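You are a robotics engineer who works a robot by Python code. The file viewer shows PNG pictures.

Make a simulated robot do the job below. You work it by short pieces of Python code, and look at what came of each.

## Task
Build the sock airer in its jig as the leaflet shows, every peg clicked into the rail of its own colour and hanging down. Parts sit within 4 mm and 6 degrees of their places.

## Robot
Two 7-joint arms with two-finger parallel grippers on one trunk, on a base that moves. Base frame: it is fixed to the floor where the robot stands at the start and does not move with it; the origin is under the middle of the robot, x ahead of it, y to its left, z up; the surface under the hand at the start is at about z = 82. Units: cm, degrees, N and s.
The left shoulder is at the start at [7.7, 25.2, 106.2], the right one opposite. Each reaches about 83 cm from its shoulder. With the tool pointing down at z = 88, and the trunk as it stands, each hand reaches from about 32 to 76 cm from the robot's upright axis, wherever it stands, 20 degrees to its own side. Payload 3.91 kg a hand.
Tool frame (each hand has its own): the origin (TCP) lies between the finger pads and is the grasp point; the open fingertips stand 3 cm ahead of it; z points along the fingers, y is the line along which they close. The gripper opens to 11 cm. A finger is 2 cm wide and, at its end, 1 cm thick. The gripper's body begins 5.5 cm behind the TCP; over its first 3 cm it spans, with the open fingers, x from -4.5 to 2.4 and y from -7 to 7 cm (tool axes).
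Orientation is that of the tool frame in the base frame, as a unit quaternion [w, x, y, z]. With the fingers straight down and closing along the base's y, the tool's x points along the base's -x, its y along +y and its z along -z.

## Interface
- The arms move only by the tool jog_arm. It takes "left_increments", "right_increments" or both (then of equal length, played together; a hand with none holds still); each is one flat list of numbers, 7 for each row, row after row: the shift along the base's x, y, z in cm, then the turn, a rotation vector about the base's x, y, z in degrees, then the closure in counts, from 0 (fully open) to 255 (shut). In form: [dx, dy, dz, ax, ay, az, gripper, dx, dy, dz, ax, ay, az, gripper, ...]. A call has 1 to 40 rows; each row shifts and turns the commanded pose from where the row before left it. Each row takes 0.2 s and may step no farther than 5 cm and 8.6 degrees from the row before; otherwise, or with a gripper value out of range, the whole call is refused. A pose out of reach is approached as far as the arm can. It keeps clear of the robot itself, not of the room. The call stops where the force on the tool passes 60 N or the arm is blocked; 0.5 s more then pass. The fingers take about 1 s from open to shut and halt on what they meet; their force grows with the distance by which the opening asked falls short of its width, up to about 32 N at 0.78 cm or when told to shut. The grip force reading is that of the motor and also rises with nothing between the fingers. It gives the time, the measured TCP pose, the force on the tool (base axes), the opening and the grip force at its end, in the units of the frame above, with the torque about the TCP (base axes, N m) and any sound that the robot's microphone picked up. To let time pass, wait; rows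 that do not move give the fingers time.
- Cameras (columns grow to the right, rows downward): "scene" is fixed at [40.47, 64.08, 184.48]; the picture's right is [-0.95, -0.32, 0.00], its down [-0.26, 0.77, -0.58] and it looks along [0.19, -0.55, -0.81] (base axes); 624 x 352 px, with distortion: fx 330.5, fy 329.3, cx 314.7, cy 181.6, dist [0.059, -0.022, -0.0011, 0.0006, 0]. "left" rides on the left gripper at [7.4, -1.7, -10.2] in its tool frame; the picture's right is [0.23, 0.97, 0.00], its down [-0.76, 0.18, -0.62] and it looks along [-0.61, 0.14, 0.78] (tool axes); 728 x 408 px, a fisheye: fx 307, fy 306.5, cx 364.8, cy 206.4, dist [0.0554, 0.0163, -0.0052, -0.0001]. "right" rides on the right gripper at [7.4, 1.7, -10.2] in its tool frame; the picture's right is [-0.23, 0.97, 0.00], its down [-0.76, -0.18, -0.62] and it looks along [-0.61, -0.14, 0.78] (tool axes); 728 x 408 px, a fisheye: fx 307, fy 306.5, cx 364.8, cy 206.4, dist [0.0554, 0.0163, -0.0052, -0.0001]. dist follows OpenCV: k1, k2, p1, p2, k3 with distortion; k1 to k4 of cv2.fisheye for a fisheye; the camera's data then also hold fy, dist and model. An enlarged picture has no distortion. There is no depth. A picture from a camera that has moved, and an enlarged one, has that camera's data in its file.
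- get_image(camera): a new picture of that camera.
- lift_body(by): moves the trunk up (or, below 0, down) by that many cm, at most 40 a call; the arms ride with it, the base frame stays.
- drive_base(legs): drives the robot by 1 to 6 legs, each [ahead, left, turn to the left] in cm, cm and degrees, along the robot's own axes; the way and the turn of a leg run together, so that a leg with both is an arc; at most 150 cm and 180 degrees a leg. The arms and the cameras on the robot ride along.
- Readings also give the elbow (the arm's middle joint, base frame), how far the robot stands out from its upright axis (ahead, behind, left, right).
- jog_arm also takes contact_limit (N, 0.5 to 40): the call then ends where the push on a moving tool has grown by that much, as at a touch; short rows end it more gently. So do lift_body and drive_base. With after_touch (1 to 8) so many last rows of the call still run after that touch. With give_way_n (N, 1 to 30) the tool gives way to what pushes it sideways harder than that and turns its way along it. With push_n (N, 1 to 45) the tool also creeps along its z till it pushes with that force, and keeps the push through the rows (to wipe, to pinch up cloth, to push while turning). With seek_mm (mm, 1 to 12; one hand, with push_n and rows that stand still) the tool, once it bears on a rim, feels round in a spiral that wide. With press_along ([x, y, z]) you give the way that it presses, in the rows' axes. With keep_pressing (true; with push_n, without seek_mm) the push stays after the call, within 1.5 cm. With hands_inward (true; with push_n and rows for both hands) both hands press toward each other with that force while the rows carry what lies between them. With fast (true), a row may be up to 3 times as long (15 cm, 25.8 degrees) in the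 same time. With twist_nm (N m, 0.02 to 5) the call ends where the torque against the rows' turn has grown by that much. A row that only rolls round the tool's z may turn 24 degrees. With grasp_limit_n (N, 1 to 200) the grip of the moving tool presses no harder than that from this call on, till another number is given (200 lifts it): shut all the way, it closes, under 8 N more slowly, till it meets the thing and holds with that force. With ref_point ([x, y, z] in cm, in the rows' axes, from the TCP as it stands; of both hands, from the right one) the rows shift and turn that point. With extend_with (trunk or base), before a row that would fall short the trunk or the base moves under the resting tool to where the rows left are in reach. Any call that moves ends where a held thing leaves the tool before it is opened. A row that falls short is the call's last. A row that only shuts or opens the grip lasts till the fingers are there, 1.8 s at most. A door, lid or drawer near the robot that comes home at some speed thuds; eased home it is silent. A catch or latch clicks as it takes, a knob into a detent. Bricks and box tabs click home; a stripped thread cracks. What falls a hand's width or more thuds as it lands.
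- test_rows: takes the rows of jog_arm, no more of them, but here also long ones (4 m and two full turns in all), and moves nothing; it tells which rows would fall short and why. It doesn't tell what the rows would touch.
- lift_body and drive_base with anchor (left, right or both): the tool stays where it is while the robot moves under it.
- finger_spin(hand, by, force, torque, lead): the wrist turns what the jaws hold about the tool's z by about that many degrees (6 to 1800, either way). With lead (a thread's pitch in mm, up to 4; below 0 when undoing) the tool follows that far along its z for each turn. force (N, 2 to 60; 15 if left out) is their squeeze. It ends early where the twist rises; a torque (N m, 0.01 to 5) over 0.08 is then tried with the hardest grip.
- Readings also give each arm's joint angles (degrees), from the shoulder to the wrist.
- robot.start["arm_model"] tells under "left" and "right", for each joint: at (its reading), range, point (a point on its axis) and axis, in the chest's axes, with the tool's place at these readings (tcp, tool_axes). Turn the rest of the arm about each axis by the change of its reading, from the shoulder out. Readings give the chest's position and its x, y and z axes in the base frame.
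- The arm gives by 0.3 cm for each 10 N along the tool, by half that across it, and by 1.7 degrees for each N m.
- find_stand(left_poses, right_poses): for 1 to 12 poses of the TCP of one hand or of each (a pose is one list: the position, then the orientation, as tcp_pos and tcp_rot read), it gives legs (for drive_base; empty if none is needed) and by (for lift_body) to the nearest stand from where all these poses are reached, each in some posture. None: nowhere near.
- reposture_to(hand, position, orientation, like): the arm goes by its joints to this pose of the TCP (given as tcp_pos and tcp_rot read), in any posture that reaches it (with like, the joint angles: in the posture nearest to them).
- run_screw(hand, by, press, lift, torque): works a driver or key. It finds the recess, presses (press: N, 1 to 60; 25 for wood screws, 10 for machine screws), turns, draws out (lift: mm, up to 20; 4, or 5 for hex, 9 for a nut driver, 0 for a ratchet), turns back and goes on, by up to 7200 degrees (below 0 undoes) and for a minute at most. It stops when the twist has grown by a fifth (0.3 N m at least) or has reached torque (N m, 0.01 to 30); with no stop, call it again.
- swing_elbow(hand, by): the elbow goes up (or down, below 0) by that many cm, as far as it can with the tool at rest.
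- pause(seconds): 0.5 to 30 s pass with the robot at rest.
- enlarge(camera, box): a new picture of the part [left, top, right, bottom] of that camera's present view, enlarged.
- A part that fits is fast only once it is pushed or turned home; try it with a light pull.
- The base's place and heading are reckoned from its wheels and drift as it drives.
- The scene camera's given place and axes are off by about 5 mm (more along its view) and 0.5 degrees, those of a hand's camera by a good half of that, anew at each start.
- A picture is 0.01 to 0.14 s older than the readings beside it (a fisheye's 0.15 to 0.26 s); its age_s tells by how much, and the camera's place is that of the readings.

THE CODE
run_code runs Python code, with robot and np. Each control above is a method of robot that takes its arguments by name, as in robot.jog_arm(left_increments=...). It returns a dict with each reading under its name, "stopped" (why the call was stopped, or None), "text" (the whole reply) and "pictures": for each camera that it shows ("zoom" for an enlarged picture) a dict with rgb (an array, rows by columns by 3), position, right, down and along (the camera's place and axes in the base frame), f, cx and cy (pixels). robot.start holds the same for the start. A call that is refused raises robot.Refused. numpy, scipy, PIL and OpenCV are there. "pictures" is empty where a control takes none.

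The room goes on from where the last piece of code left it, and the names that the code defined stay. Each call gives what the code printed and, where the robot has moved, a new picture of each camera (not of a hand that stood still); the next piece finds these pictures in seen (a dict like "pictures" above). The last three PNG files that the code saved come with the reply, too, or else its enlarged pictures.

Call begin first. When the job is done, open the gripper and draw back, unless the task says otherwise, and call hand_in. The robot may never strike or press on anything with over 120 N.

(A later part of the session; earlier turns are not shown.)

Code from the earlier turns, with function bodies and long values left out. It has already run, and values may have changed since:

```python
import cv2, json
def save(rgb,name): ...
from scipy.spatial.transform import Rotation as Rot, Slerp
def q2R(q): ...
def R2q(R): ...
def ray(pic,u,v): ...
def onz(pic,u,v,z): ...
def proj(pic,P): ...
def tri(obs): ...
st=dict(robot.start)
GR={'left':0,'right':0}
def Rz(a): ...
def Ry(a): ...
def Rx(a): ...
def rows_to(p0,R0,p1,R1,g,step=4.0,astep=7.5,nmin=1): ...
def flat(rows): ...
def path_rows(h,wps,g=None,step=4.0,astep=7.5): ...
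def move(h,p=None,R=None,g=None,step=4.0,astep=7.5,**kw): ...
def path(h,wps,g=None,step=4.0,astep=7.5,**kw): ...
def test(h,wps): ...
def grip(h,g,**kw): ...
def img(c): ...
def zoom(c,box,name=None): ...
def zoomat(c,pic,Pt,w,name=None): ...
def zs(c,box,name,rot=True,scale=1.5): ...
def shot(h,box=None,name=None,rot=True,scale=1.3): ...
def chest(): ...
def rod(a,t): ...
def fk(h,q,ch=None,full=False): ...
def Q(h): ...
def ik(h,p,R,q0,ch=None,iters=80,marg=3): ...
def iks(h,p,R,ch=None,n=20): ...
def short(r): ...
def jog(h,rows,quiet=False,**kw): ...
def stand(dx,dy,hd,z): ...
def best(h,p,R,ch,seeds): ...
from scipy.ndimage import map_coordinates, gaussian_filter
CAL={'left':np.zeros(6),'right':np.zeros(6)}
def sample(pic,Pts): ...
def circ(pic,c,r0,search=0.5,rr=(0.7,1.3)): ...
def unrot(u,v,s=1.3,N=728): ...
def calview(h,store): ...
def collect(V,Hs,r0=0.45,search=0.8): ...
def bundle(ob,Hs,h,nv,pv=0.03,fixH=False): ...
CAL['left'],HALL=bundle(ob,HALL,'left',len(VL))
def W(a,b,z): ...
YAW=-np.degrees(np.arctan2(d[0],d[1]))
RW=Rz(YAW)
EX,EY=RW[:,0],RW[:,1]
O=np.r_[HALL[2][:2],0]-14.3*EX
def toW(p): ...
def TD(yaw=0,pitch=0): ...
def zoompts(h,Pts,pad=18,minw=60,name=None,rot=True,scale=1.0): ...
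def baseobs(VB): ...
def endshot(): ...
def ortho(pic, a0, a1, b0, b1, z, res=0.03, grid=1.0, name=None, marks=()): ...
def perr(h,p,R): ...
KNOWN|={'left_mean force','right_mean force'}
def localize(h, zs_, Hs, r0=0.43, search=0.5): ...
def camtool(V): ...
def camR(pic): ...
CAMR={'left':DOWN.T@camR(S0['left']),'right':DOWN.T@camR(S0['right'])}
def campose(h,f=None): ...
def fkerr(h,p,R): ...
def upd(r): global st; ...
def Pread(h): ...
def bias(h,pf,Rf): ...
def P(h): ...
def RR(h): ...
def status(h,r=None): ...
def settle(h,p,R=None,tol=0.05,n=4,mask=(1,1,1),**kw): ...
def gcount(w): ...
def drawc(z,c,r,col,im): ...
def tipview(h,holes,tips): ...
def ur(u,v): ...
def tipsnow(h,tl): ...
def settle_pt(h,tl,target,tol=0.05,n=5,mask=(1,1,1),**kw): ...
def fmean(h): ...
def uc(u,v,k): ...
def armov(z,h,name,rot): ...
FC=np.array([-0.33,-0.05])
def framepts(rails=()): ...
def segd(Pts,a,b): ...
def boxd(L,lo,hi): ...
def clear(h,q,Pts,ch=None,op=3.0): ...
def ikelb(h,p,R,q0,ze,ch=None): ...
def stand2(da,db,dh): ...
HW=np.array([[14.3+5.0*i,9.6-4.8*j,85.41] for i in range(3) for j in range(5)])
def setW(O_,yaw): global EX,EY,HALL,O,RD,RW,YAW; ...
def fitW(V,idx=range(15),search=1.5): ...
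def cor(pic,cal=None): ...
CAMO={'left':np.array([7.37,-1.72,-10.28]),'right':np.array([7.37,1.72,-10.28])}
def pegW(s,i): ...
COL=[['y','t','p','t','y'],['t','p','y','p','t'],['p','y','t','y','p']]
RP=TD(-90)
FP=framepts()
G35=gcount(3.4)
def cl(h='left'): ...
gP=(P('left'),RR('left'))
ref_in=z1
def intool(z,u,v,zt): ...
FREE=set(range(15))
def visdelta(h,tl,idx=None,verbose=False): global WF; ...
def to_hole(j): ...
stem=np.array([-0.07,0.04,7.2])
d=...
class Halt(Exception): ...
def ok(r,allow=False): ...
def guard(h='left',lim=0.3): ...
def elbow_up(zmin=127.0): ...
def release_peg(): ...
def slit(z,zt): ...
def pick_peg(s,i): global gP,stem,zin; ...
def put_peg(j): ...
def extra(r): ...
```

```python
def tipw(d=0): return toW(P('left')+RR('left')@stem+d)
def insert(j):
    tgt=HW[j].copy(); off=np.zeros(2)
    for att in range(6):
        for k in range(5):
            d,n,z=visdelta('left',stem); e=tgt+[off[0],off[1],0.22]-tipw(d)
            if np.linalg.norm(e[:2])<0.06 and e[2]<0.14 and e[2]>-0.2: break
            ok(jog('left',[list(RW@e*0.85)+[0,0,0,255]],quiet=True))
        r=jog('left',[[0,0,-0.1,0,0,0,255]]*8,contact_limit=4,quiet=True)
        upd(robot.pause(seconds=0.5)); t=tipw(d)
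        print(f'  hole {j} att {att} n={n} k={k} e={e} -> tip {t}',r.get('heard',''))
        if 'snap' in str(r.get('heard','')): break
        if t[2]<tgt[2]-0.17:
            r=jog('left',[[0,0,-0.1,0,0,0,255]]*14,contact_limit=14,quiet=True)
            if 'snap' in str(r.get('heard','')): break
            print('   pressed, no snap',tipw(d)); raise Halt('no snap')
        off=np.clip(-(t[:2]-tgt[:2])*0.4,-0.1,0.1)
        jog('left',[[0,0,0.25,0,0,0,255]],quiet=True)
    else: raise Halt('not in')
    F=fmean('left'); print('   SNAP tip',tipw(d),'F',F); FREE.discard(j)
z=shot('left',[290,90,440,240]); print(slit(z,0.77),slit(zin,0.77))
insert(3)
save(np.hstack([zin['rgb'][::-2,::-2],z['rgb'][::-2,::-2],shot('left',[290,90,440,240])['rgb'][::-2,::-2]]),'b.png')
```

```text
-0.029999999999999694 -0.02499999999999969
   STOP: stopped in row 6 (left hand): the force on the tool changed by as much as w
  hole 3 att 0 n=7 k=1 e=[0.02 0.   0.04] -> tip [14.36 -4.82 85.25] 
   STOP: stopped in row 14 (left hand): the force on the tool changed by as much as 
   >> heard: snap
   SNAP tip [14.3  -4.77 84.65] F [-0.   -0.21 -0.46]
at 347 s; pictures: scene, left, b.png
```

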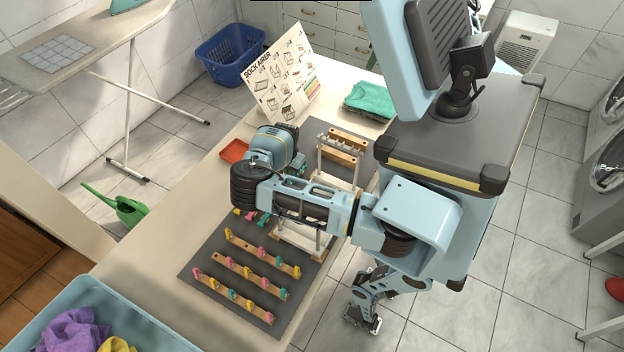

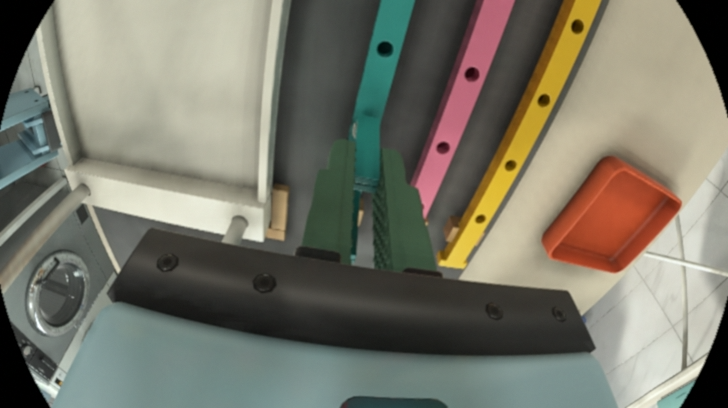

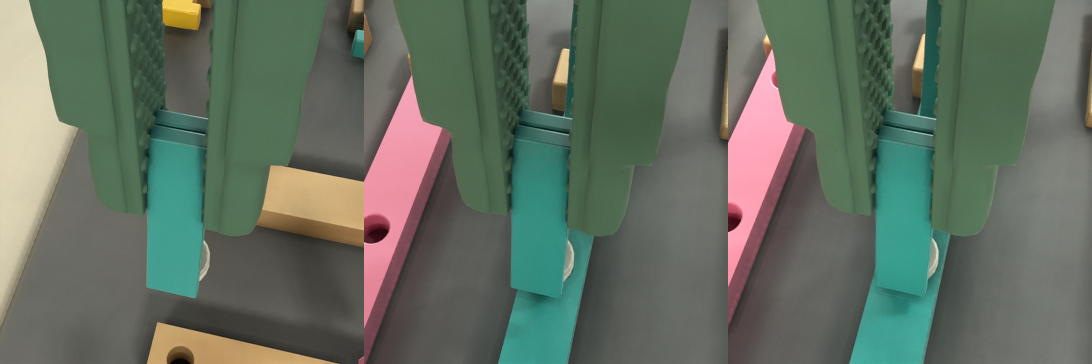

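```python
def snapped(r): return 'snap' in str(r.get('heard',''))
def qjog(h,rows,**kw):
    r=upd(robot.jog_arm(**{h+'_increments':flat(rows)},**kw)); GR[h]=rows[-1][6]
    if short(r) or (r.get('heard') and not snapped(r)): extra(r)
    return r
def insert(j):
    tgt=HW[j].copy(); off=np.zeros(2)
    for att in range(6):
        for k in range(5):
            d,n,z=visdelta('left',stem); e=tgt+[off[0],off[1],0.22]-tipw(d)
            if np.linalg.norm(e[:2])<0.06 and e[2]<0.14 and e[2]>-0.2: break
            ok(jog('left',[list(RW@e*0.85)+[0,0,0,255]],quiet=True))
        r=qjog('left',[[0,0,-0.1,0,0,0,255]]*9,contact_limit=5)
        upd(robot.pause(seconds=0.5)); t=tipw(d)
        print(f'  hole {j} att {att} n={n} k={k} e={e} -> tip-hole {t-tgt}')
        if snapped(r): break
        if t[2]<tgt[2]-0.13 or np.linalg.norm(t[:2]-tgt[:2])<0.1:
            r=qjog('left',[[0,0,-0.1,0,0,0,255]]*16,contact_limit=14)
            if snapped(r): break
            t=tipw(d); print('   pressed, no snap',t-tgt)
            if t[2]<tgt[2]-0.2: raise Halt('in the hole but no snap')
        off=np.clip(-(t[:2]-tgt[:2])*0.4,-0.1,0.1)
        jog('left',[[0,0,0.25,0,0,0,255]],quiet=True)
    else: raise Halt('not in')
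    F=fmean('left'); print('   SNAP tip-hole',tipw(d)-tgt,'F',F); FREE.discard(j)
def put_peg(j):
    ha,hb,hz=HW[j]; a,b,z=toW(P('left'))
    ok(path('left',[(W(max(a,18),max(min(b,27),23),100),RP),(W(max(ha,18),18,100),RP),(W(max(ha,17),hb,99),RP)],quiet=True))
    if j<10: elbow_up(128.5 if j in(0,1,5) else 125)
    ok(move('left',W(max(ha,16.5),hb,95),RP,quiet=True)); guard()
    ok(move('left',W(ha,hb,93.6),RP,step=1.5,contact_limit=4,quiet=True)); print('  clear',guard(lim=0.2))
    insert(j)
for (s,i),j in [((2,2),2),((0,1),1),((1,0),0)]:
    release_peg(); pick_peg(s,i); put_peg(j)
release_peg()
move('left',W(19,4,103),RP)
z=shot('left',[230,0,520,230],'a.png',scale=1)
```

```text
peg 2,2 t op=1.1 F=[-0.2  -0.17  0.09] fk=[ 0.01 -0.06  7.18] slit=-0.06 stem=[-0.02  0.04  7.18]
  clear (2.7, 'cam', 5.2)
  hole 2 att 0 n=7 k=4 e=[ 0.01 -0.01 -0.06] -> tip-hole [-0.06  0.07 -0.19]
   SNAP tip-hole [-0.02  0.07 -0.73] F [-0.32 -0.04 -0.52]
peg 0,1 t op=1.1 F=[-0.28  0.01  0.16] fk=[ 0.01 -0.02  7.21] slit=-0.01 stem=[-0.03  0.04  7.21]
  clear (1.6, 'cam', 4.8)
  hole 1 att 0 n=6 k=1 e=[-0.   -0.04 -0.03] -> tip-hole [ 0.05  0.08 -0.21]
   SNAP tip-hole [ 0.12  0.22 -0.74] F [-1.24 -0.36 -0.33]
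peg 1,0 t op=1.06 F=[-0.19 -0.34 -0.17] fk=[0.03 0.05 7.11] slit=-0.16 stem=[-0.08  0.04  7.11]
  clear (0.7, 'body', 3.7)
  hole 0 att 0 n=3 k=4 e=[0.03 0.07 0.07] -> tip-hole [-0.05 -0.01  0.06]
   pressed, no snap [0.15 0.07 0.06]
  hole 0 att 1 n=3 k=1 e=[-0.01  0.04 -0.01] -> tip-hole [ 0.01 -0.06  0.12]
   pressed, no snap [0.06 0.04 0.09]
  hole 0 att 2 n=3 k=0 e=[ 0.05 -0.01 -0.06] -> tip-hole [-0.12 -0.11  0.11]
  hole 0 att 3 n=3 k=1 e=[-0.01  0.04  0.05] -> tip-hole [0.08 0.01 0.09]
   pressed, no snap [ 0.1  -0.04  0.09]
  hole 0 att 4 n=3 k=1 e=[ 0.    0.01 -0.03] -> tip-hole [-0.1  -0.03  0.15]
  hole 0 att 5 n=3 k=1 e=[ 0.04  0.03 -0.04] -> tip-hole [ 0.18 -0.03  0.15]
Traceback (most recent call last):
  File "code60", line 35, in <module>
    release_peg(); pick_peg(s,i); put_peg(j)
                                  ~~~~~~~^^^
  File "code60", line 33, in put_peg
    insert(j)
    ~~~~~~^^^
  File "code60", line 25, in insert
    else: raise Halt('not in')
          ^^^^^^^^^^^^^^^^^^^^
Halt: not in
at 457 s; pictures: scene, left, 857_zoom.png, 862_zoom.png, 865_zoom.png
```

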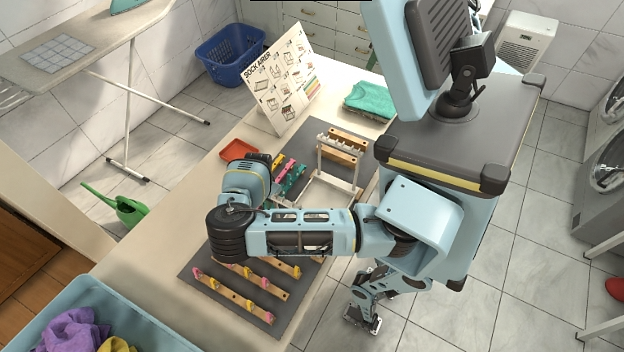

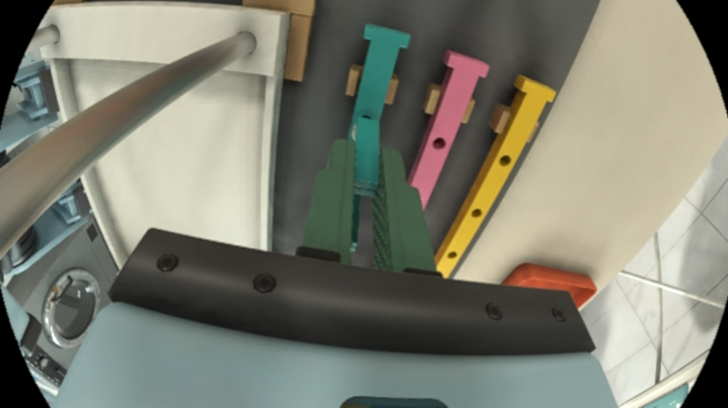

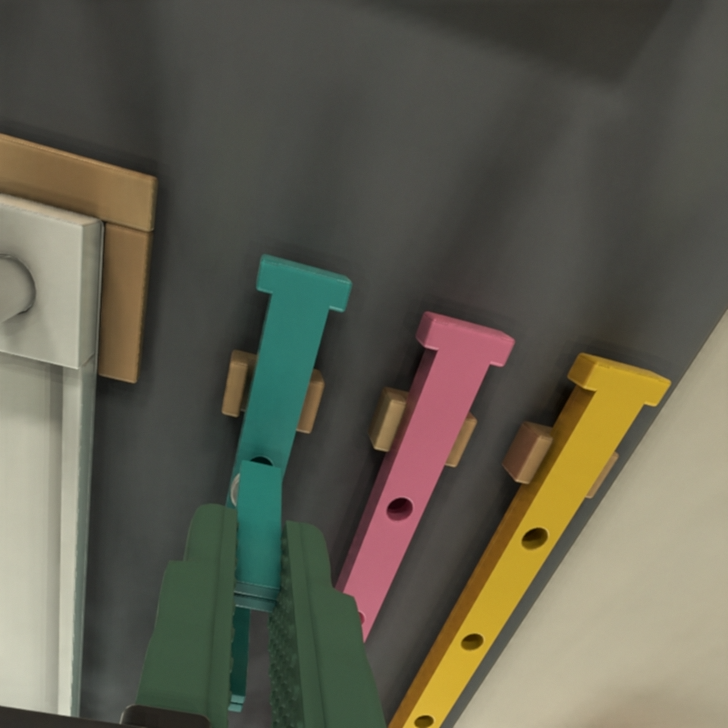

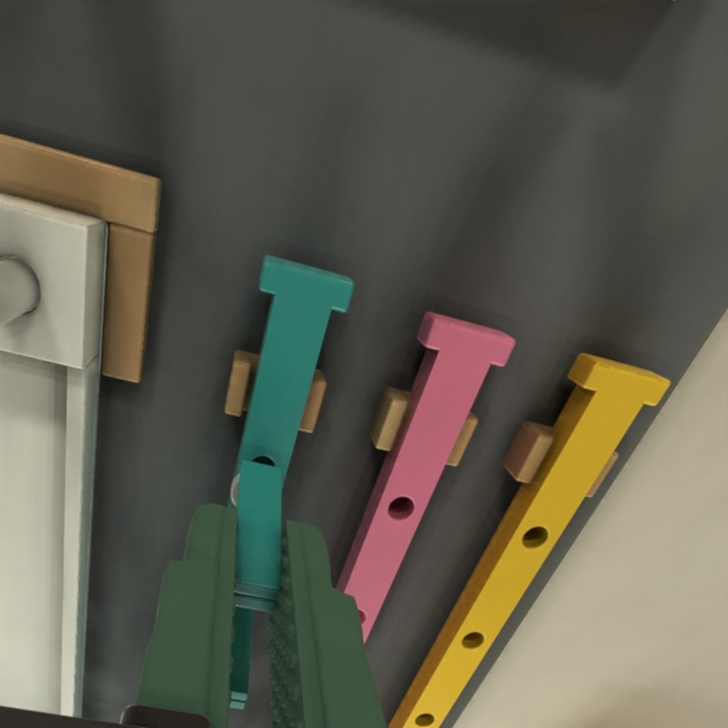

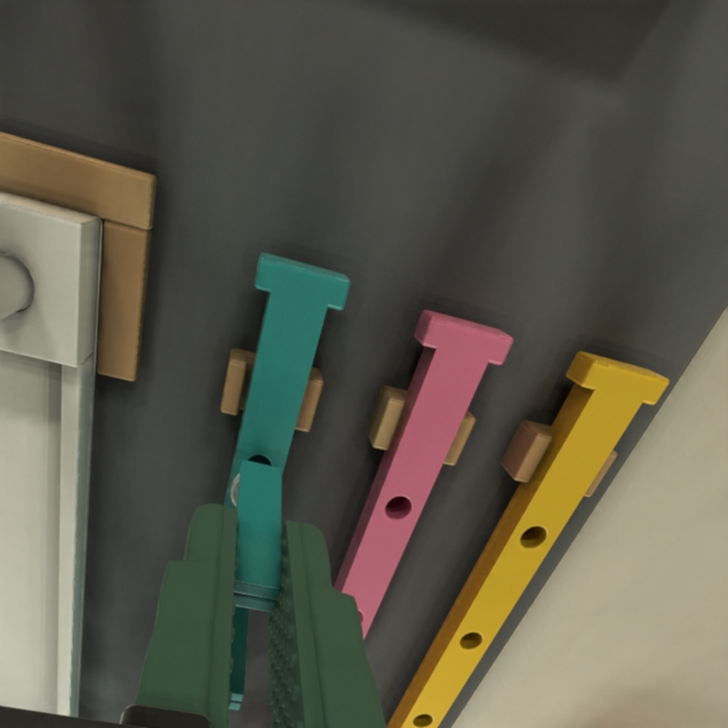

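```python
z=shot('left',[290,90,440,240]); print(slit(z,0.68),slit(zin,0.68))
path('left',[(W(14.4,9.6,94),RP),(W(16.5,9.6,95),RP),(W(16.5,8.5,97),RP)],quiet=True)
upd(robot.pause(seconds=0.5)); zz_=shot('left',[250,0,560,190])
for j in (0,5,6,10,11,12):
    f=circ(zz_,HALL[j],0.43,0.7)
    if f: print(j,toW(f['P'])-HW[j],round(f['r'],2),round(f['rms'],4))
save(np.hstack([ref_in['rgb'][::-2,::-2],zin['rgb'][::-2,::-2],z['rgb'][::-2,::-2]]),'b.png'); save(zz_['rgb'][::-1,::-1],'a.png')
```

```text
-0.1449999999999998 -0.1499999999999998
0 [0.1  0.27 0.  ] 0.42 0.0042
5 [ 0.01 -0.03  0.  ] 0.42 0.0037
6 [ 0.02 -0.05  0.  ] 0.44 0.004
10 [ 0.   -0.02  0.  ] 0.42 0.0026
11 [ 0.01 -0.01  0.  ] 0.42 0.0023
12 [0.02 0.   0.  ] 0.42 0.0047
at 458 s; pictures: scene, left, b.png, a.png
```

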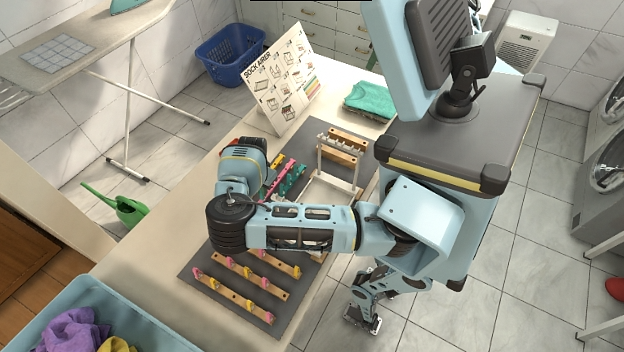

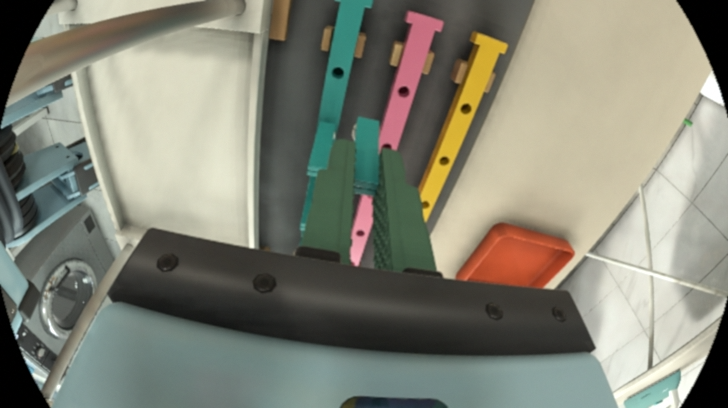

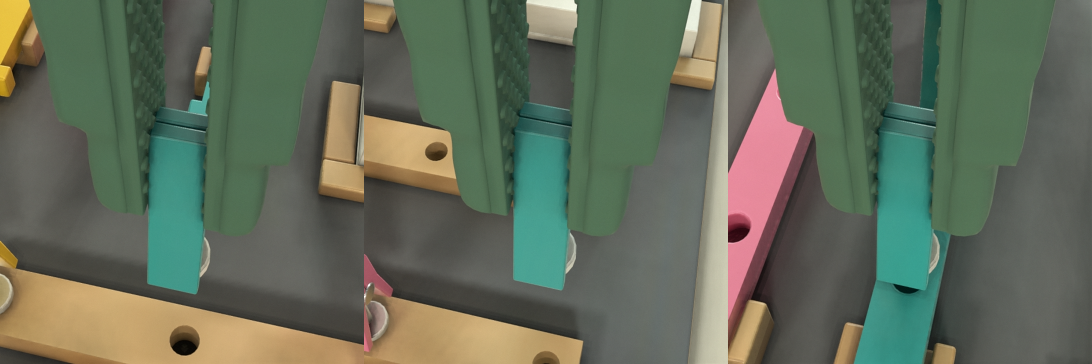

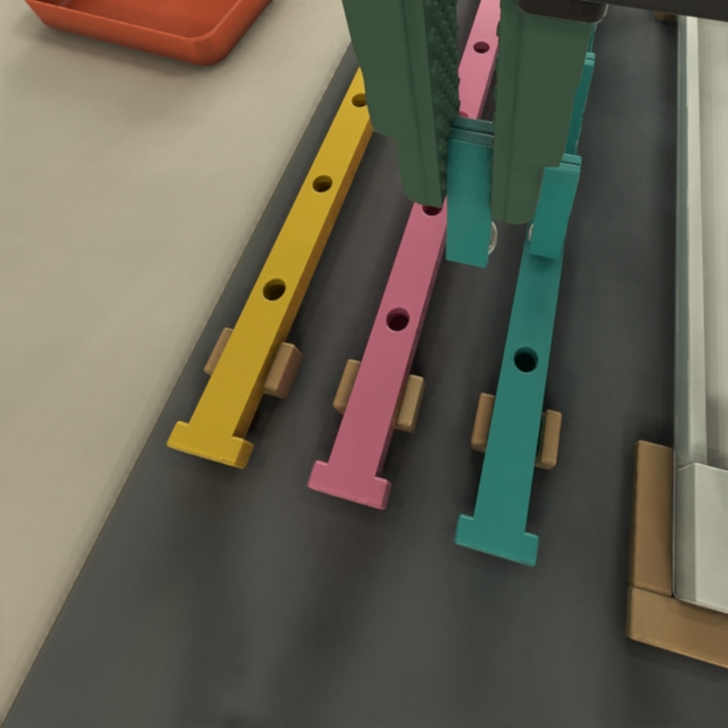

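```python
def remeasure(j):
    upd(robot.pause(seconds=0.5)); z=shot('left',[250,0,560,190]); own={};oth=[]
    for k in sorted(FREE):
        f=circ(z,HALL[k],0.43,0.7)
        if f and f['rms']<0.009 and abs(f['r']-0.43)<0.05 and f['con']>0.8:
            e=toW(f['P'])-HW[k]
            if k//5==j//5: own[k]=e
            else: oth.append(e)
    if j not in own: raise Halt('hole not seen')
    base=np.median(oth,0) if len(oth)>=2 else np.zeros(3)
    for k in range(j//5*5,j//5*5+5): HW[k]+=own.get(k,own[j])-base
    setW(O,YAW); print('  hole',j,'moved',own[j]-base,'ref',len(oth))
def put_peg(j):
    ha,hb,hz=HW[j]; a,b,z=toW(P('left'))
    ok(path('left',[(W(max(a,18),max(min(b,27),23),100),RP),(W(max(ha,18),18,100),RP),(W(max(ha,16.5),hb-1,99.3),RP)],quiet=True))
    if j<10: elbow_up(128.5 if j in(0,1,5) else 126)
    remeasure(j); ha,hb,hz=HW[j]
    ok(path('left',[(W(max(ha,16.5),hb,98.5),RP),(W(max(ha,16.5),hb,95),RP)],quiet=True)); guard()
    ok(move('left',W(ha,hb,93.6),RP,step=1.5,contact_limit=4,quiet=True)); print('  clear',guard(lim=0.2))
    insert(j)
remeasure(0); ha,hb,hz=HW[0]
ok(move('left',W(16.5,hb,95),RP,quiet=True)); ok(move('left',W(ha,hb,93.6),RP,step=1.5,contact_limit=4,quiet=True))
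insert(0)
release_peg()
move('left',W(20,3,101),RP)
z=shot('left',[200,0,470,260],'a.png',scale=1)
```

```text
hole 0 moved [0.09 0.29 0.  ] ref 5
  hole 0 att 0 n=3 k=2 e=[-0.06  0.01 -0.02] -> tip-hole [ 0.12  0.1  -0.1 ]
  hole 0 att 1 n=3 k=1 e=[-0.04 -0.03  0.01] -> tip-hole [-0.03  0.01 -0.25]
   SNAP tip-hole [-0.06 -0.09 -0.72] F [ 0.14  0.24 -0.27]
left t=477 w=[ 19.95   2.83 101.11] z=[ 0.  0. -1.] y=[1. 0. 0.] F=[-0.02  0.1   0.8 ] T=[-0.03  0.01  0.01] op=3.38 gf=0.1 q=[108, 27, -109, 90, 97, -75, -26]
at 477 s; pictures: scene, left, a.png
```

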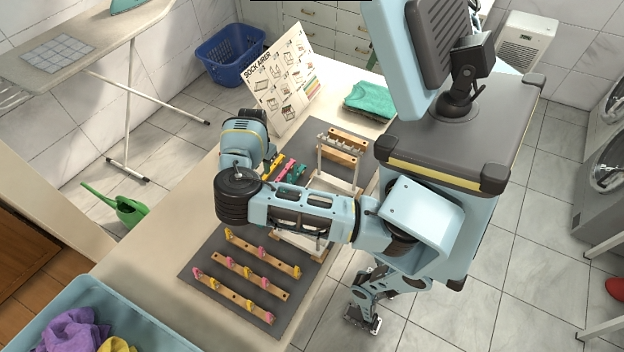

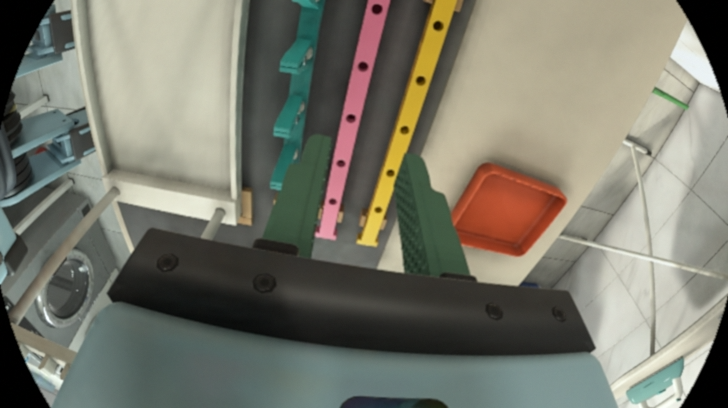

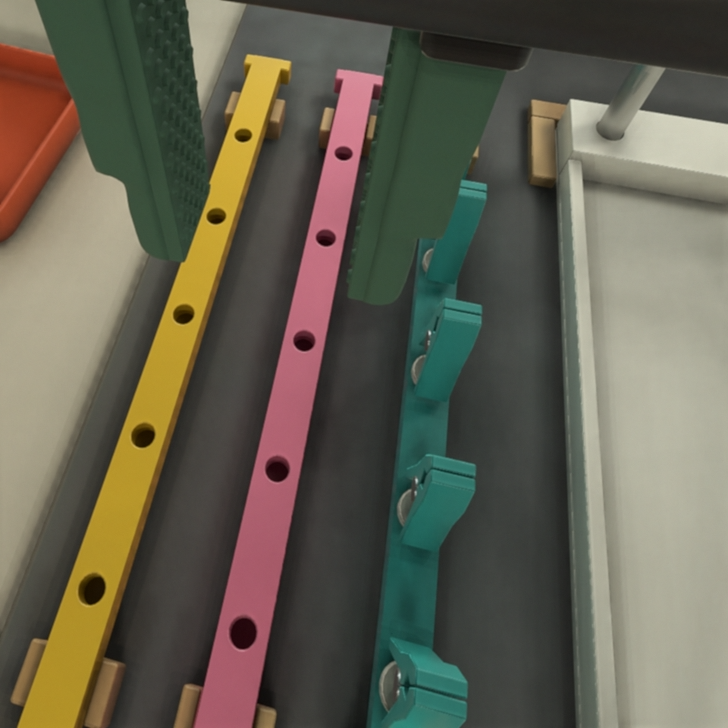

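```python
upd(robot.pause(seconds=0.5))
e1=zoompts('left',np.array([W(a,-14.5,85) for a in(14,24)]),pad=15)
move('left',W(22,11,100),RP,quiet=True); upd(robot.pause(seconds=0.5))
e2=zoompts('left',np.array([W(a,14.5,85) for a in(14,24)]),pad=20)
move('left',W(28,11,98),TD(-170),quiet=True); upd(robot.pause(seconds=0.5))
e3=zoompts('left',np.array([W(a,b,85) for a in(19,25) for b in (10,16)]),pad=15)
save(np.hstack([ortho(e1,12,26,-17,-9,85.41,0.02),ortho(e2,12,26,9,17,85.41,0.02)]),'a.png'); save(e3['rgb'],'b.png'); 
def RA(ang): return Rot.from_rotvec(EX*np.radians(ang)).as_matrix()
RHL=RA(-90)@TD(0); RHR=RA(90)@TD(0)
move('left',W(20,4,104),RP,quiet=True)
for pa in (6,12):
    test('left',[(W(20,4,112),RP),(W(pa+6,0,124),TD(0,0)),(W(pa,-8,124),RHL)])
    test('right',[(W(pa+3.5,-25,124),RHR),(W(pa+3.5,-9,124),RHR),(W(pa+3.5,-14,124),RHR),(W(8,-12,122),TD(0)),(W(5.2,0,116),TD(-90)),(W(5.2,0,107),TD(-90))])
```

```text
every row is in reach
every row is in reach
every row is in reach
every row is in reach
at 485 s; pictures: scene, left, a.png, b.png
```

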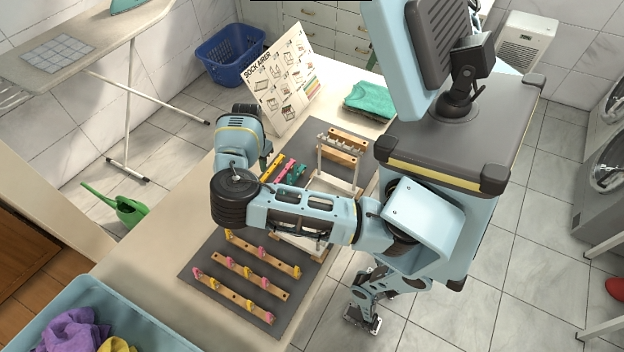

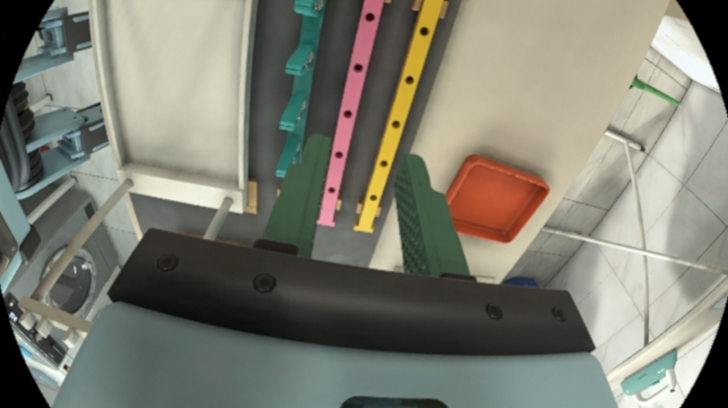

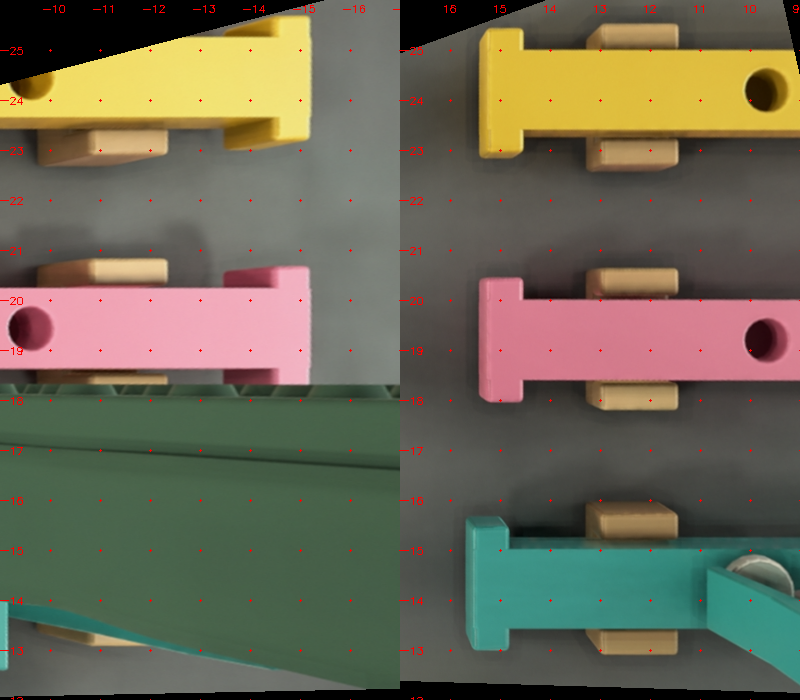

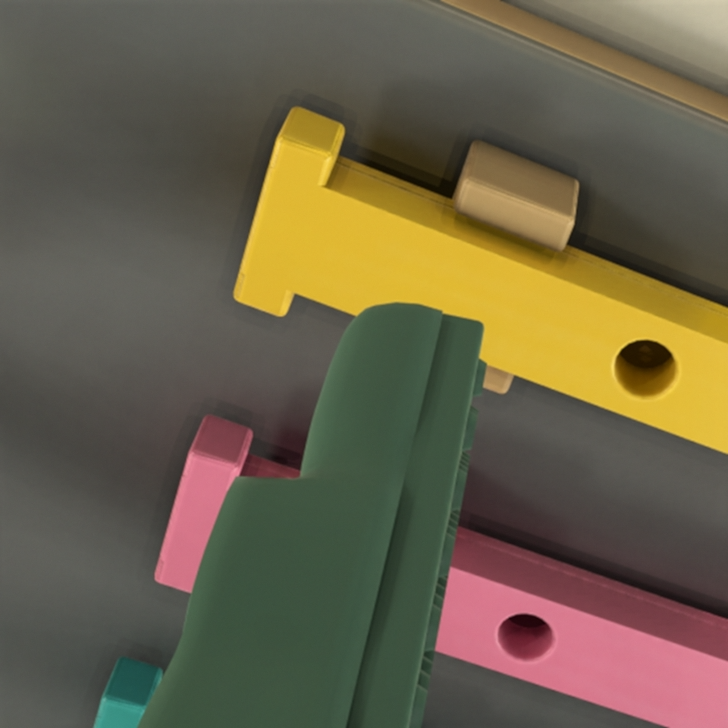

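```python
for a,F_ in ((14.35,FP),(24.3,framepts([5.5])),(19.3,framepts([5.5,0]))):
  for b in (-4.8,-2.4,3.5):
    out=[]
    for ze in (120,123,126):
        q,e=ikelb('left',W(a,b,87.3),RP,Q('left'),ze); out.append((round(e,1),round(float(fk('left',q,full=True)[2][3][2]),1),int(q[2]),clear('left',q,F_)))
    print(a,b,out)
```

```text
14.35 -4.8 [(np.float64(0.0), 120.0, -114, (2.1, 'fore', 2.1)), (np.float64(0.0), 123.0, -123, (4.0, 'fore', 4.0)), (np.float64(0.0), 126.0, -132, (4.1, 'body', 4.7))]
14.35 -2.4 [(np.float64(0.0), 120.0, -113, (1.4, 'fore', 1.4)), (np.float64(0.0), 123.0, -122, (3.0, 'fore', 3.0)), (np.float64(0.0), 126.0, -131, (4.6, 'fore', 4.6))]
14.35 3.5 [(np.float64(0.0), 120.0, -113, (-0.1, 'fore', -0.1)), (np.float64(0.0), 123.0, -122, (1.0, 'fore', 1.0)), (np.float64(0.0), 126.0, -132, (1.9, 'fore', 1.9))]
24.3 -4.8 [(np.float64(0.0), 120.0, -118, (4.1, 'fore', 4.1)), (np.float64(0.0), 123.0, -133, (5.6, 'fore', 5.6)), (np.float64(0.0), 124.7, -143, (6.2, 'fore', 6.2))]
24.3 -2.4 [(np.float64(0.0), 120.0, -117, (4.1, 'fore', 4.1)), (np.float64(0.0), 123.0, -131, (5.6, 'fore', 5.6)), (np.float64(0.0), 125.3, -143, (6.5, 'fore', 6.5))]
24.3 3.5 [(np.float64(0.0), 120.0, -114, (3.8, 'fore', 3.8)), (np.float64(0.0), 123.0, -127, (5.5, 'fore', 5.5)), (np.float64(0.0), 126.0, -142, (6.7, 'fore', 6.7))]
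19.3 -4.8 [(np.float64(0.0), 120.0, -114, (2.7, 'fore', 2.7)), (np.float64(0.0), 123.0, -125, (3.8, 'fore', 3.8)), (np.float64(0.0), 126.0, -136, (4.5, 'fore', 4.5))]
19.3 -2.4 [(np.float64(0.0), 120.0, -114, (2.6, 'fore', 2.6)), (np.float64(0.0), 123.0, -124, (3.8, 'fore', 3.8)), (np.float64(0.0), 126.0, -135, (4.5, 'fore', 4.5))]
19.3 3.5 [(np.float64(0.0), 120.0, -112, (2.2, 'fore', 2.2)), (np.float64(0.0), 123.0, -123, (3.3, 'fore', 3.3)), (np.float64(0.0), 126.0, -134, (4.3, 'fore', 4.3))]
at 485 s; pictures: none, as the robot has not moved
```

```python
def rail_pick(ra,rb):
    global railL
    gb=rb-3.8
    ok(move('left',W(max(ra,16),gb,98),RP,g=G35,quiet=True)); elbow_up(130.0)
    ok(move('left',W(ra,gb,95.5),RP,quiet=True)); settle('left',W(ra,gb,95.5),RP,tol=0.15,n=2)
    ok(move('left',W(ra,gb,91),RP,step=1.5,contact_limit=5,quiet=True)); print(cl()); guard(lim=2)
    ok(move('left',W(ra,gb,87.35),RP,step=1.2,contact_limit=5,quiet=True)); settle('left',W(ra,gb,87.35),RP,tol=0.08,n=3); print(cl())
    grip('left',255); print(fmean('left'))
    if not 1.35<st['left_opening']<1.75: raise Halt('opening')
    p,R=P('left'),RR('left'); c=R.T@(W(ra,rb,84.8)-p); c[1]=0
    railL=(c,R.T@RW)   # rail centre and rail axes (as it lay) in the tool frame
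    ok(jog('left',[[0,0,0.5,0,0,0,255]]*4,contact_limit=8,quiet=True)); print(fmean('left'))
    ok(path('left',[(W(max(ra,16.5),gb,94),RP),(W(max(ra,19),gb,104),RP)],step=2.5)); print(fmean('left'),railL[0])
rail_pick(14.33,0.22)
z=shot('left',[200,0,520,260],'a.png',scale=1)
```

```text
(array([  5.79,  20.61, 127.41]), (5.5, 'body', 6.4))
(array([  5.68,  19.64, 124.16]), (4.4, 'fore', 4.4))
left t=495 w=[14.32 -3.63 87.42] z=[ 0.    0.01 -1.  ] y=[1. 0. 0.] F=[-0.78 -0.75  0.6 ] T=[-0.01 -0.02  0.  ] op=1.5 gf=32.2 q=[103, 12, -127, 89, 94, -54, -13]
[0.62 0.22 0.2 ]
[-0.36 -0.14 -0.79]
left t=499 w=[ 19.02  -3.19 103.87] z=[-0.  0. -1.] y=[ 1. -0. -0.] F=[ 0.12 -0.08 -1.2 ] T=[-0.04  0.02 -0.02] op=1.5 gf=32.0 q=[117, 17, -116, 87, 108, -70, -24]
[ 0.34  0.07 -1.23] [3.84 0.   2.65]
at 499 s; pictures: scene, left, a.png
```

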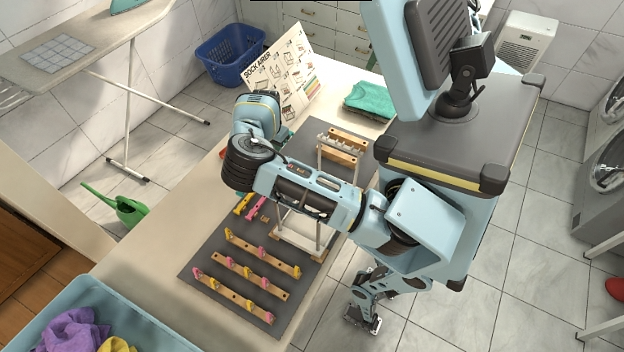

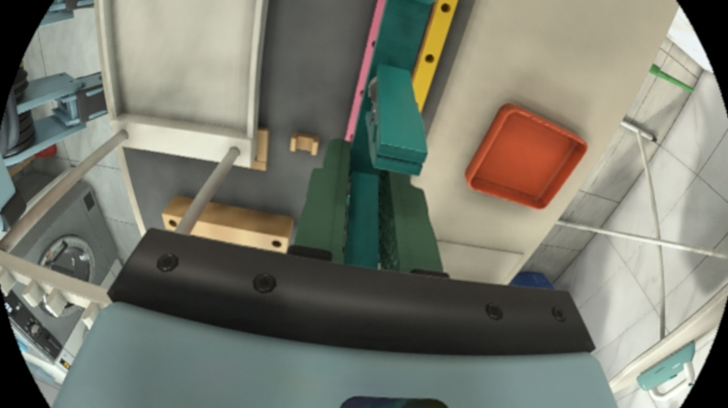

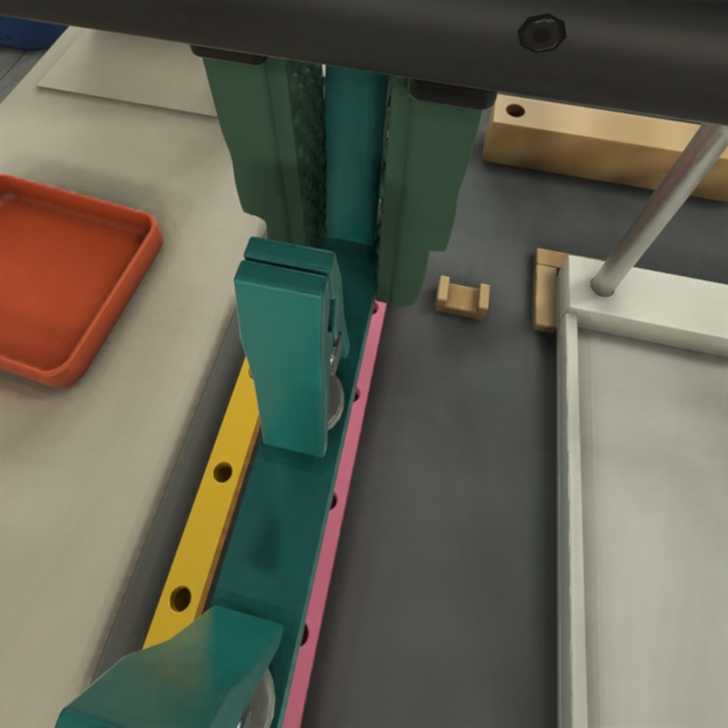

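```python
HO=W(13,-7,123)
wl=[(W(20,-3,116),RP),(W(15,-3,123),TD(0)),(HO,RHL)]
rt=test('left',wl)
ok(path('left',wl,step=3,astep=6)); settle('left',HO,RHL,tol=0.15); status('left')
def railpose(h,rel): return P(h)+RR(h)@rel[0],RR(h)@rel[1]
rc,rR=railpose('left',railL); print(toW(rc),RW.T@rR)
ok(path('right',[(rc-14*EY,RHR)],g=gcount(4.5)))
ok(move('right',rc-8*EY,RHR)); upd(robot.pause(seconds=0.5))
def railov(h,rc,rR,name,box=(150,0,600,260),rot=True):
    z=shot(h,list(box)); im=z['rgb'].copy()
    for sa in(-0.8,0.8):
        for sz in(-0.6,0.6):
            for u,v in proj(cor(z),np.array([rc+rR@np.array([sa,t,sz]) for t in np.arange(-14.5,14.6,0.5)])): 
                if abs(u)<5000 and abs(v)<5000: cv2.circle(im,(int(u),int(v)),1,(255,0,0),-1)
    for sb in(-15.25,-14.5,14.5,15.25):
        for sa in(-1.2,1.2):
            for sz in(-0.6,0.6):
                u,v=proj(cor(z),rc+rR@np.array([sa,sb,sz]))[0]
                if abs(u)<5000 and abs(v)<5000: cv2.circle(im,(int(u),int(v)),2,(255,255,0),-1)
    save(im[::-1,::-1] if rot else im,name); return z
rc,rR=railpose('left',railL)
z=railov('right',rc,rR,'a.png',(220,0,520,260))
```

```text
every row is in reach
left t=507 w=[ 13.2   -7.45 123.3 ] z=[-0. -1. -0.] y=[ 0.  0. -1.] F=[ 0.51 -0.01 -0.7 ] T=[ 0.04 -0.03 -0.02] op=1.5 gf=31.5 q=[80, 46, -66, 112, 144, -29, 28]
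left t=508 w=[ 12.91  -6.95 122.92] z=[-0.   -1.   -0.01] y=[-0.    0.01 -1.  ] F=[ 0.39  0.07 -0.4 ] T=[ 0.01 -0.04  0.  ] op=1.5 gf=32.2 q=[78, 46, -64, 113, 142, -29, 30]
[  9.07  -9.59 122.91] [[ 0. -1. -0.]
 [ 0. -0.  1.]
 [-1. -0.  0.]]
right t=511 w=[  8.93 -23.5  122.62] z=[ 0.  1. -0.] y=[-0.  0.  1.] F=[-1.11  0.51  0.1 ] T=[ 0.02 -0.02  0.04] op=4.43 gf=0.1 q=[72, 61, -58, 115, -22, 44, -164]
right t=512 w=[  9.08 -17.51 122.85] z=[-0.01  1.    0.  ] y=[ 0. -0.  1.] F=[-0.36 -0.27  0.7 ] T=[ 0.01 -0.02  0.01] op=4.43 gf=0.1 q=[73, 52, -58, 116, -31, 38, -156]
at 512 s; pictures: scene, right, left, a.png
```

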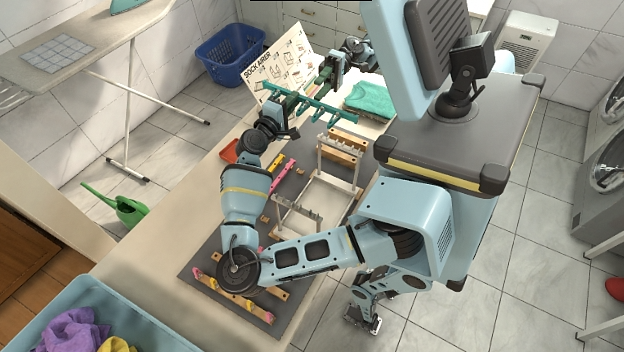

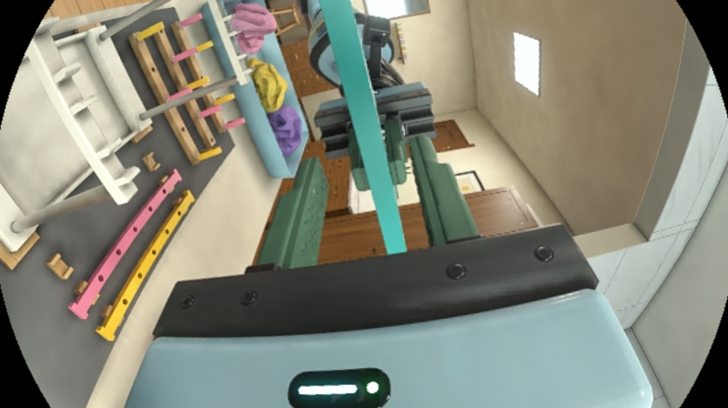

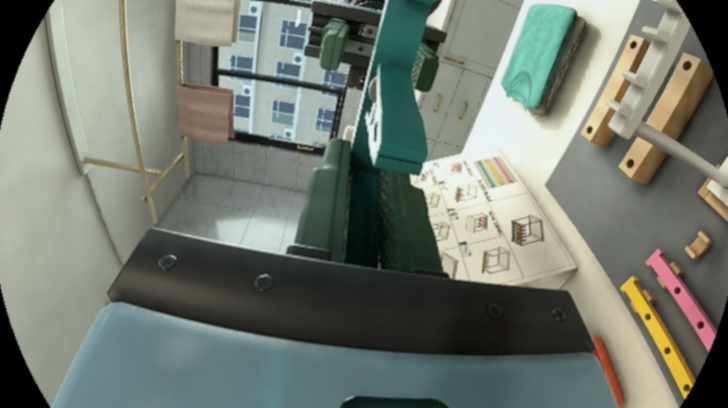

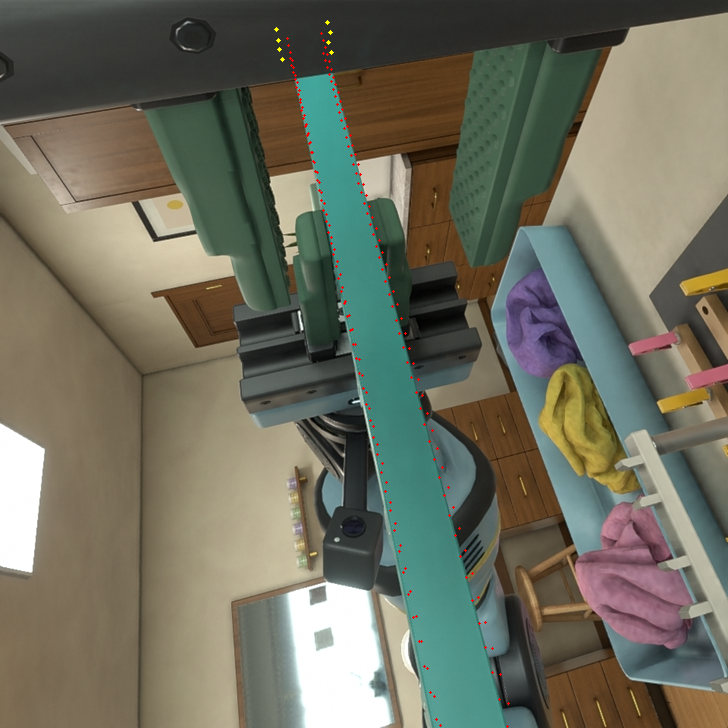

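```python
def handover():
    global railR
    rc,rR=railpose('left',railL)
    Rt=np.stack([rR[:,1],-rR[:,0],rR[:,2]],1)   # x along the rail, z toward the pegs
    if (Rt[:,0]@RHR[:,0])<0: Rt=Rt@np.diag([-1,-1,1.])
    assert np.linalg.det(Rt)>0.9 and np.linalg.norm(Rot.from_matrix(Rt@RHR.T).as_rotvec(degrees=True))<4
    tp=rc-1.2*Rt[:,2]
    ok(move('right',tp-3.5*Rt[:,2],Rt,step=2,quiet=True)); ok(move('right',tp,Rt,step=1.2,contact_limit=4,quiet=True))
    rc,rR=railpose('left',railL); settle('right',rc-1.2*Rt[:,2],Rt,tol=0.06); status('right')
    grip('right',255); print(fmean('right'),fmean('left'),st['right_opening'])
    if not 1.35<st['right_opening']<1.75: raise Halt('opening')
    rc,rR=railpose('left',railL); c=RR('right').T@(rc-P('right')); print(c); c[1]=0
    railR=(c,RR('right').T@rR)
    grip('left',gcount(4.0)); print(fmean('right'))
    ok(move('left',P('left')+12*EY,None,step=2.5))
handover()
upd(robot.pause(seconds=0.5)); rc,rR=railpose('right',railR); print(railR)
z=railov('left',rc,rR,'a.png',(220,0,520,260))
```

```text
right t=516 w=[  9.   -10.74 122.8 ] z=[-0.01  1.    0.  ] y=[ 0. -0.  1.] F=[-0.1   0.59 -0.8 ] T=[-0.01 -0.   -0.03] op=4.43 gf=0.1 q=[78, 43, -65, 116, -39, 29, -149]
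right t=516 w=[  8.98 -10.81 122.82] z=[0.   1.   0.01] y=[-0.   -0.01  1.  ] F=[1.57 0.89 2.8 ] T=[ 0.04 -0.05  0.  ] op=1.56 gf=31.7 q=[78, 44, -65, 117, -40, 28, -149]
[1.29 1.05 2.28] [-1.29 -1.03 -3.95] 1.56
[-0.04 -0.06  1.16]
left t=518 w=[ 12.93  -6.92 122.85] z=[-0. -1. -0.] y=[-0.  0. -1.] F=[-0.76  0.27  0.4 ] T=[-0.01 -0.01  0.01] op=4.05 gf=0.1 q=[78, 46, -64, 113, 142, -29, 30]
[-0.11  0.04  0.17]
left t=520 w=[ 13.     5.02 122.75] z=[-0. -1. -0.] y=[-0.  0. -1.] F=[ 0.79 -0.47 -0.9 ] T=[ 0.01 -0.01 -0.01] op=4.05 gf=0.0 q=[60, 57, -41, 111, 146, -48, 27]
(array([-0.04,  0.  ,  1.16]), array([[-0.  ,  1.  ,  0.01],
       [-1.  , -0.  , -0.  ],
       [-0.  , -0.01,  1.  ]]))
at 521 s; pictures: scene, right, left, a.png
```

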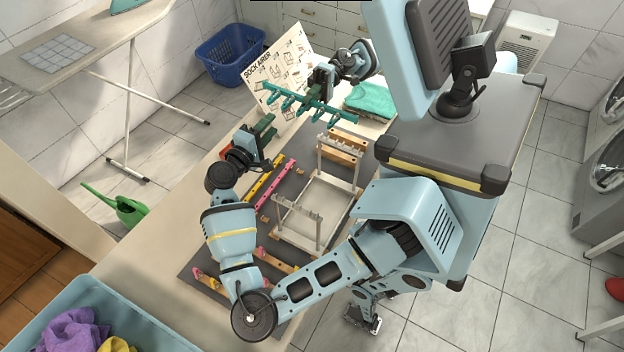

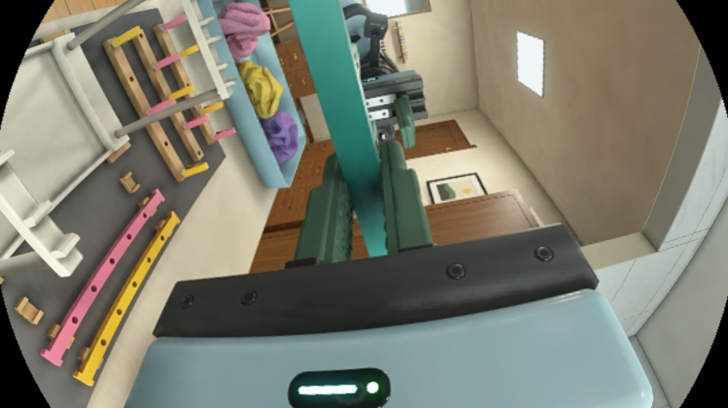

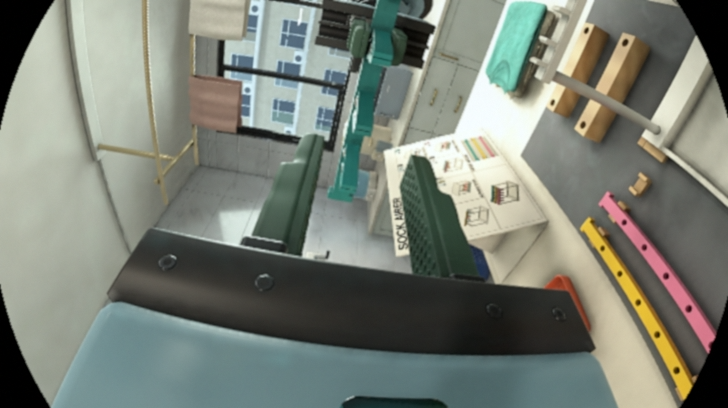

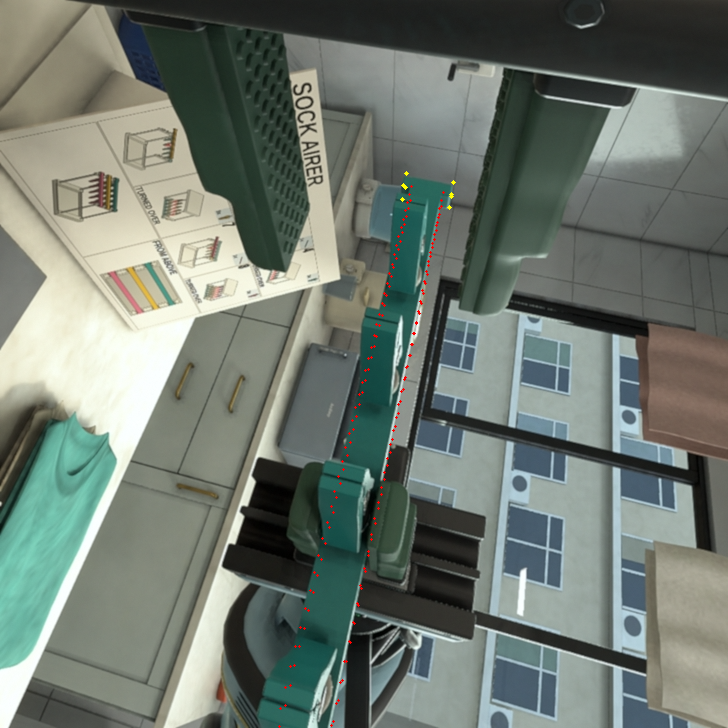

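```python
ok(path('right',[(W(9,-20,123),RHR),(W(8,-32,122),TD(0))],step=3,astep=6))
ok(path('left',[(W(10,10,122),TD(0)),(W(3,13.5,113),TD(0,-5))],g=0)); upd(robot.pause(seconds=0.5))
fA=zoompts('left',np.array([W(a,13.5,106) for a in(-8,9)]),pad=25)
ok(move('left',W(-0.3,7,114),TD(-90),quiet=True)); upd(robot.pause(seconds=0.5))
fA2=zoompts('left',np.array([W(a,13.5,106) for a in(-8,9)]),pad=25)
ok(move('left',W(3,-10,114),TD(0,0),quiet=True)); upd(robot.pause(seconds=0.5))
fB=zoompts('left',np.array([W(a,-13.5,106) for a in(-8,9)]),pad=25)
ok(move('left',W(1,-11,114),TD(-90,0),quiet=True)); upd(robot.pause(seconds=0.5))
fB2=zoompts('left',np.array([W(a,-13.5,106) for a in(-8,9)]),pad=25)
ok(move('left',W(3,12,118),TD(-45,0),quiet=True))
def forkov(z,b,zz=106.15):
    im=ortho(z,-9.5,9,b-2,b+2,zz,0.02)
    for s in(-5.5,0,5.5):
        for da in(-0.85,0.85):
            y=int(round((9-(FC[0]+s+da))/0.02)); cv2.line(im,(40,y),(60,y),(0,0,255),1); cv2.line(im,(140,y),(160,y),(0,0,255),1)
    for db in(-0.8,0.8):
        x=int(round((b+2-(FC[1]+np.sign(b)*13.55+db))/0.02))
        for y in range(0,900,50): cv2.line(im,(x,y),(x,y+10),(0,160,0),1)
    return im
save(np.hstack([forkov(fA,13.5),forkov(fA2,13.5),forkov(fB,-13.5),forkov(fB2,-13.5)]),'a.png')
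```

```text
right t=525 w=[  7.88 -32.15 122.1 ] z=[-0. -0. -1.] y=[-0.  1. -0.] F=[ 0.28  0.15 -0.8 ] T=[0.   0.03 0.  ] op=1.56 gf=31.7 q=[118, 48, -82, 112, -71, 105, -116]
left t=528 w=[  2.98  13.9  112.95] z=[-0.08 -0.   -1.  ] y=[-0.  1. -0.] F=[0.07 0.72 0.3 ] T=[-0.    0.02  0.02] op=10.99 gf=0.1 q=[107, 58, -82, 130, 105, -99, 76]
at 541 s; pictures: scene, right, left, a.png
```

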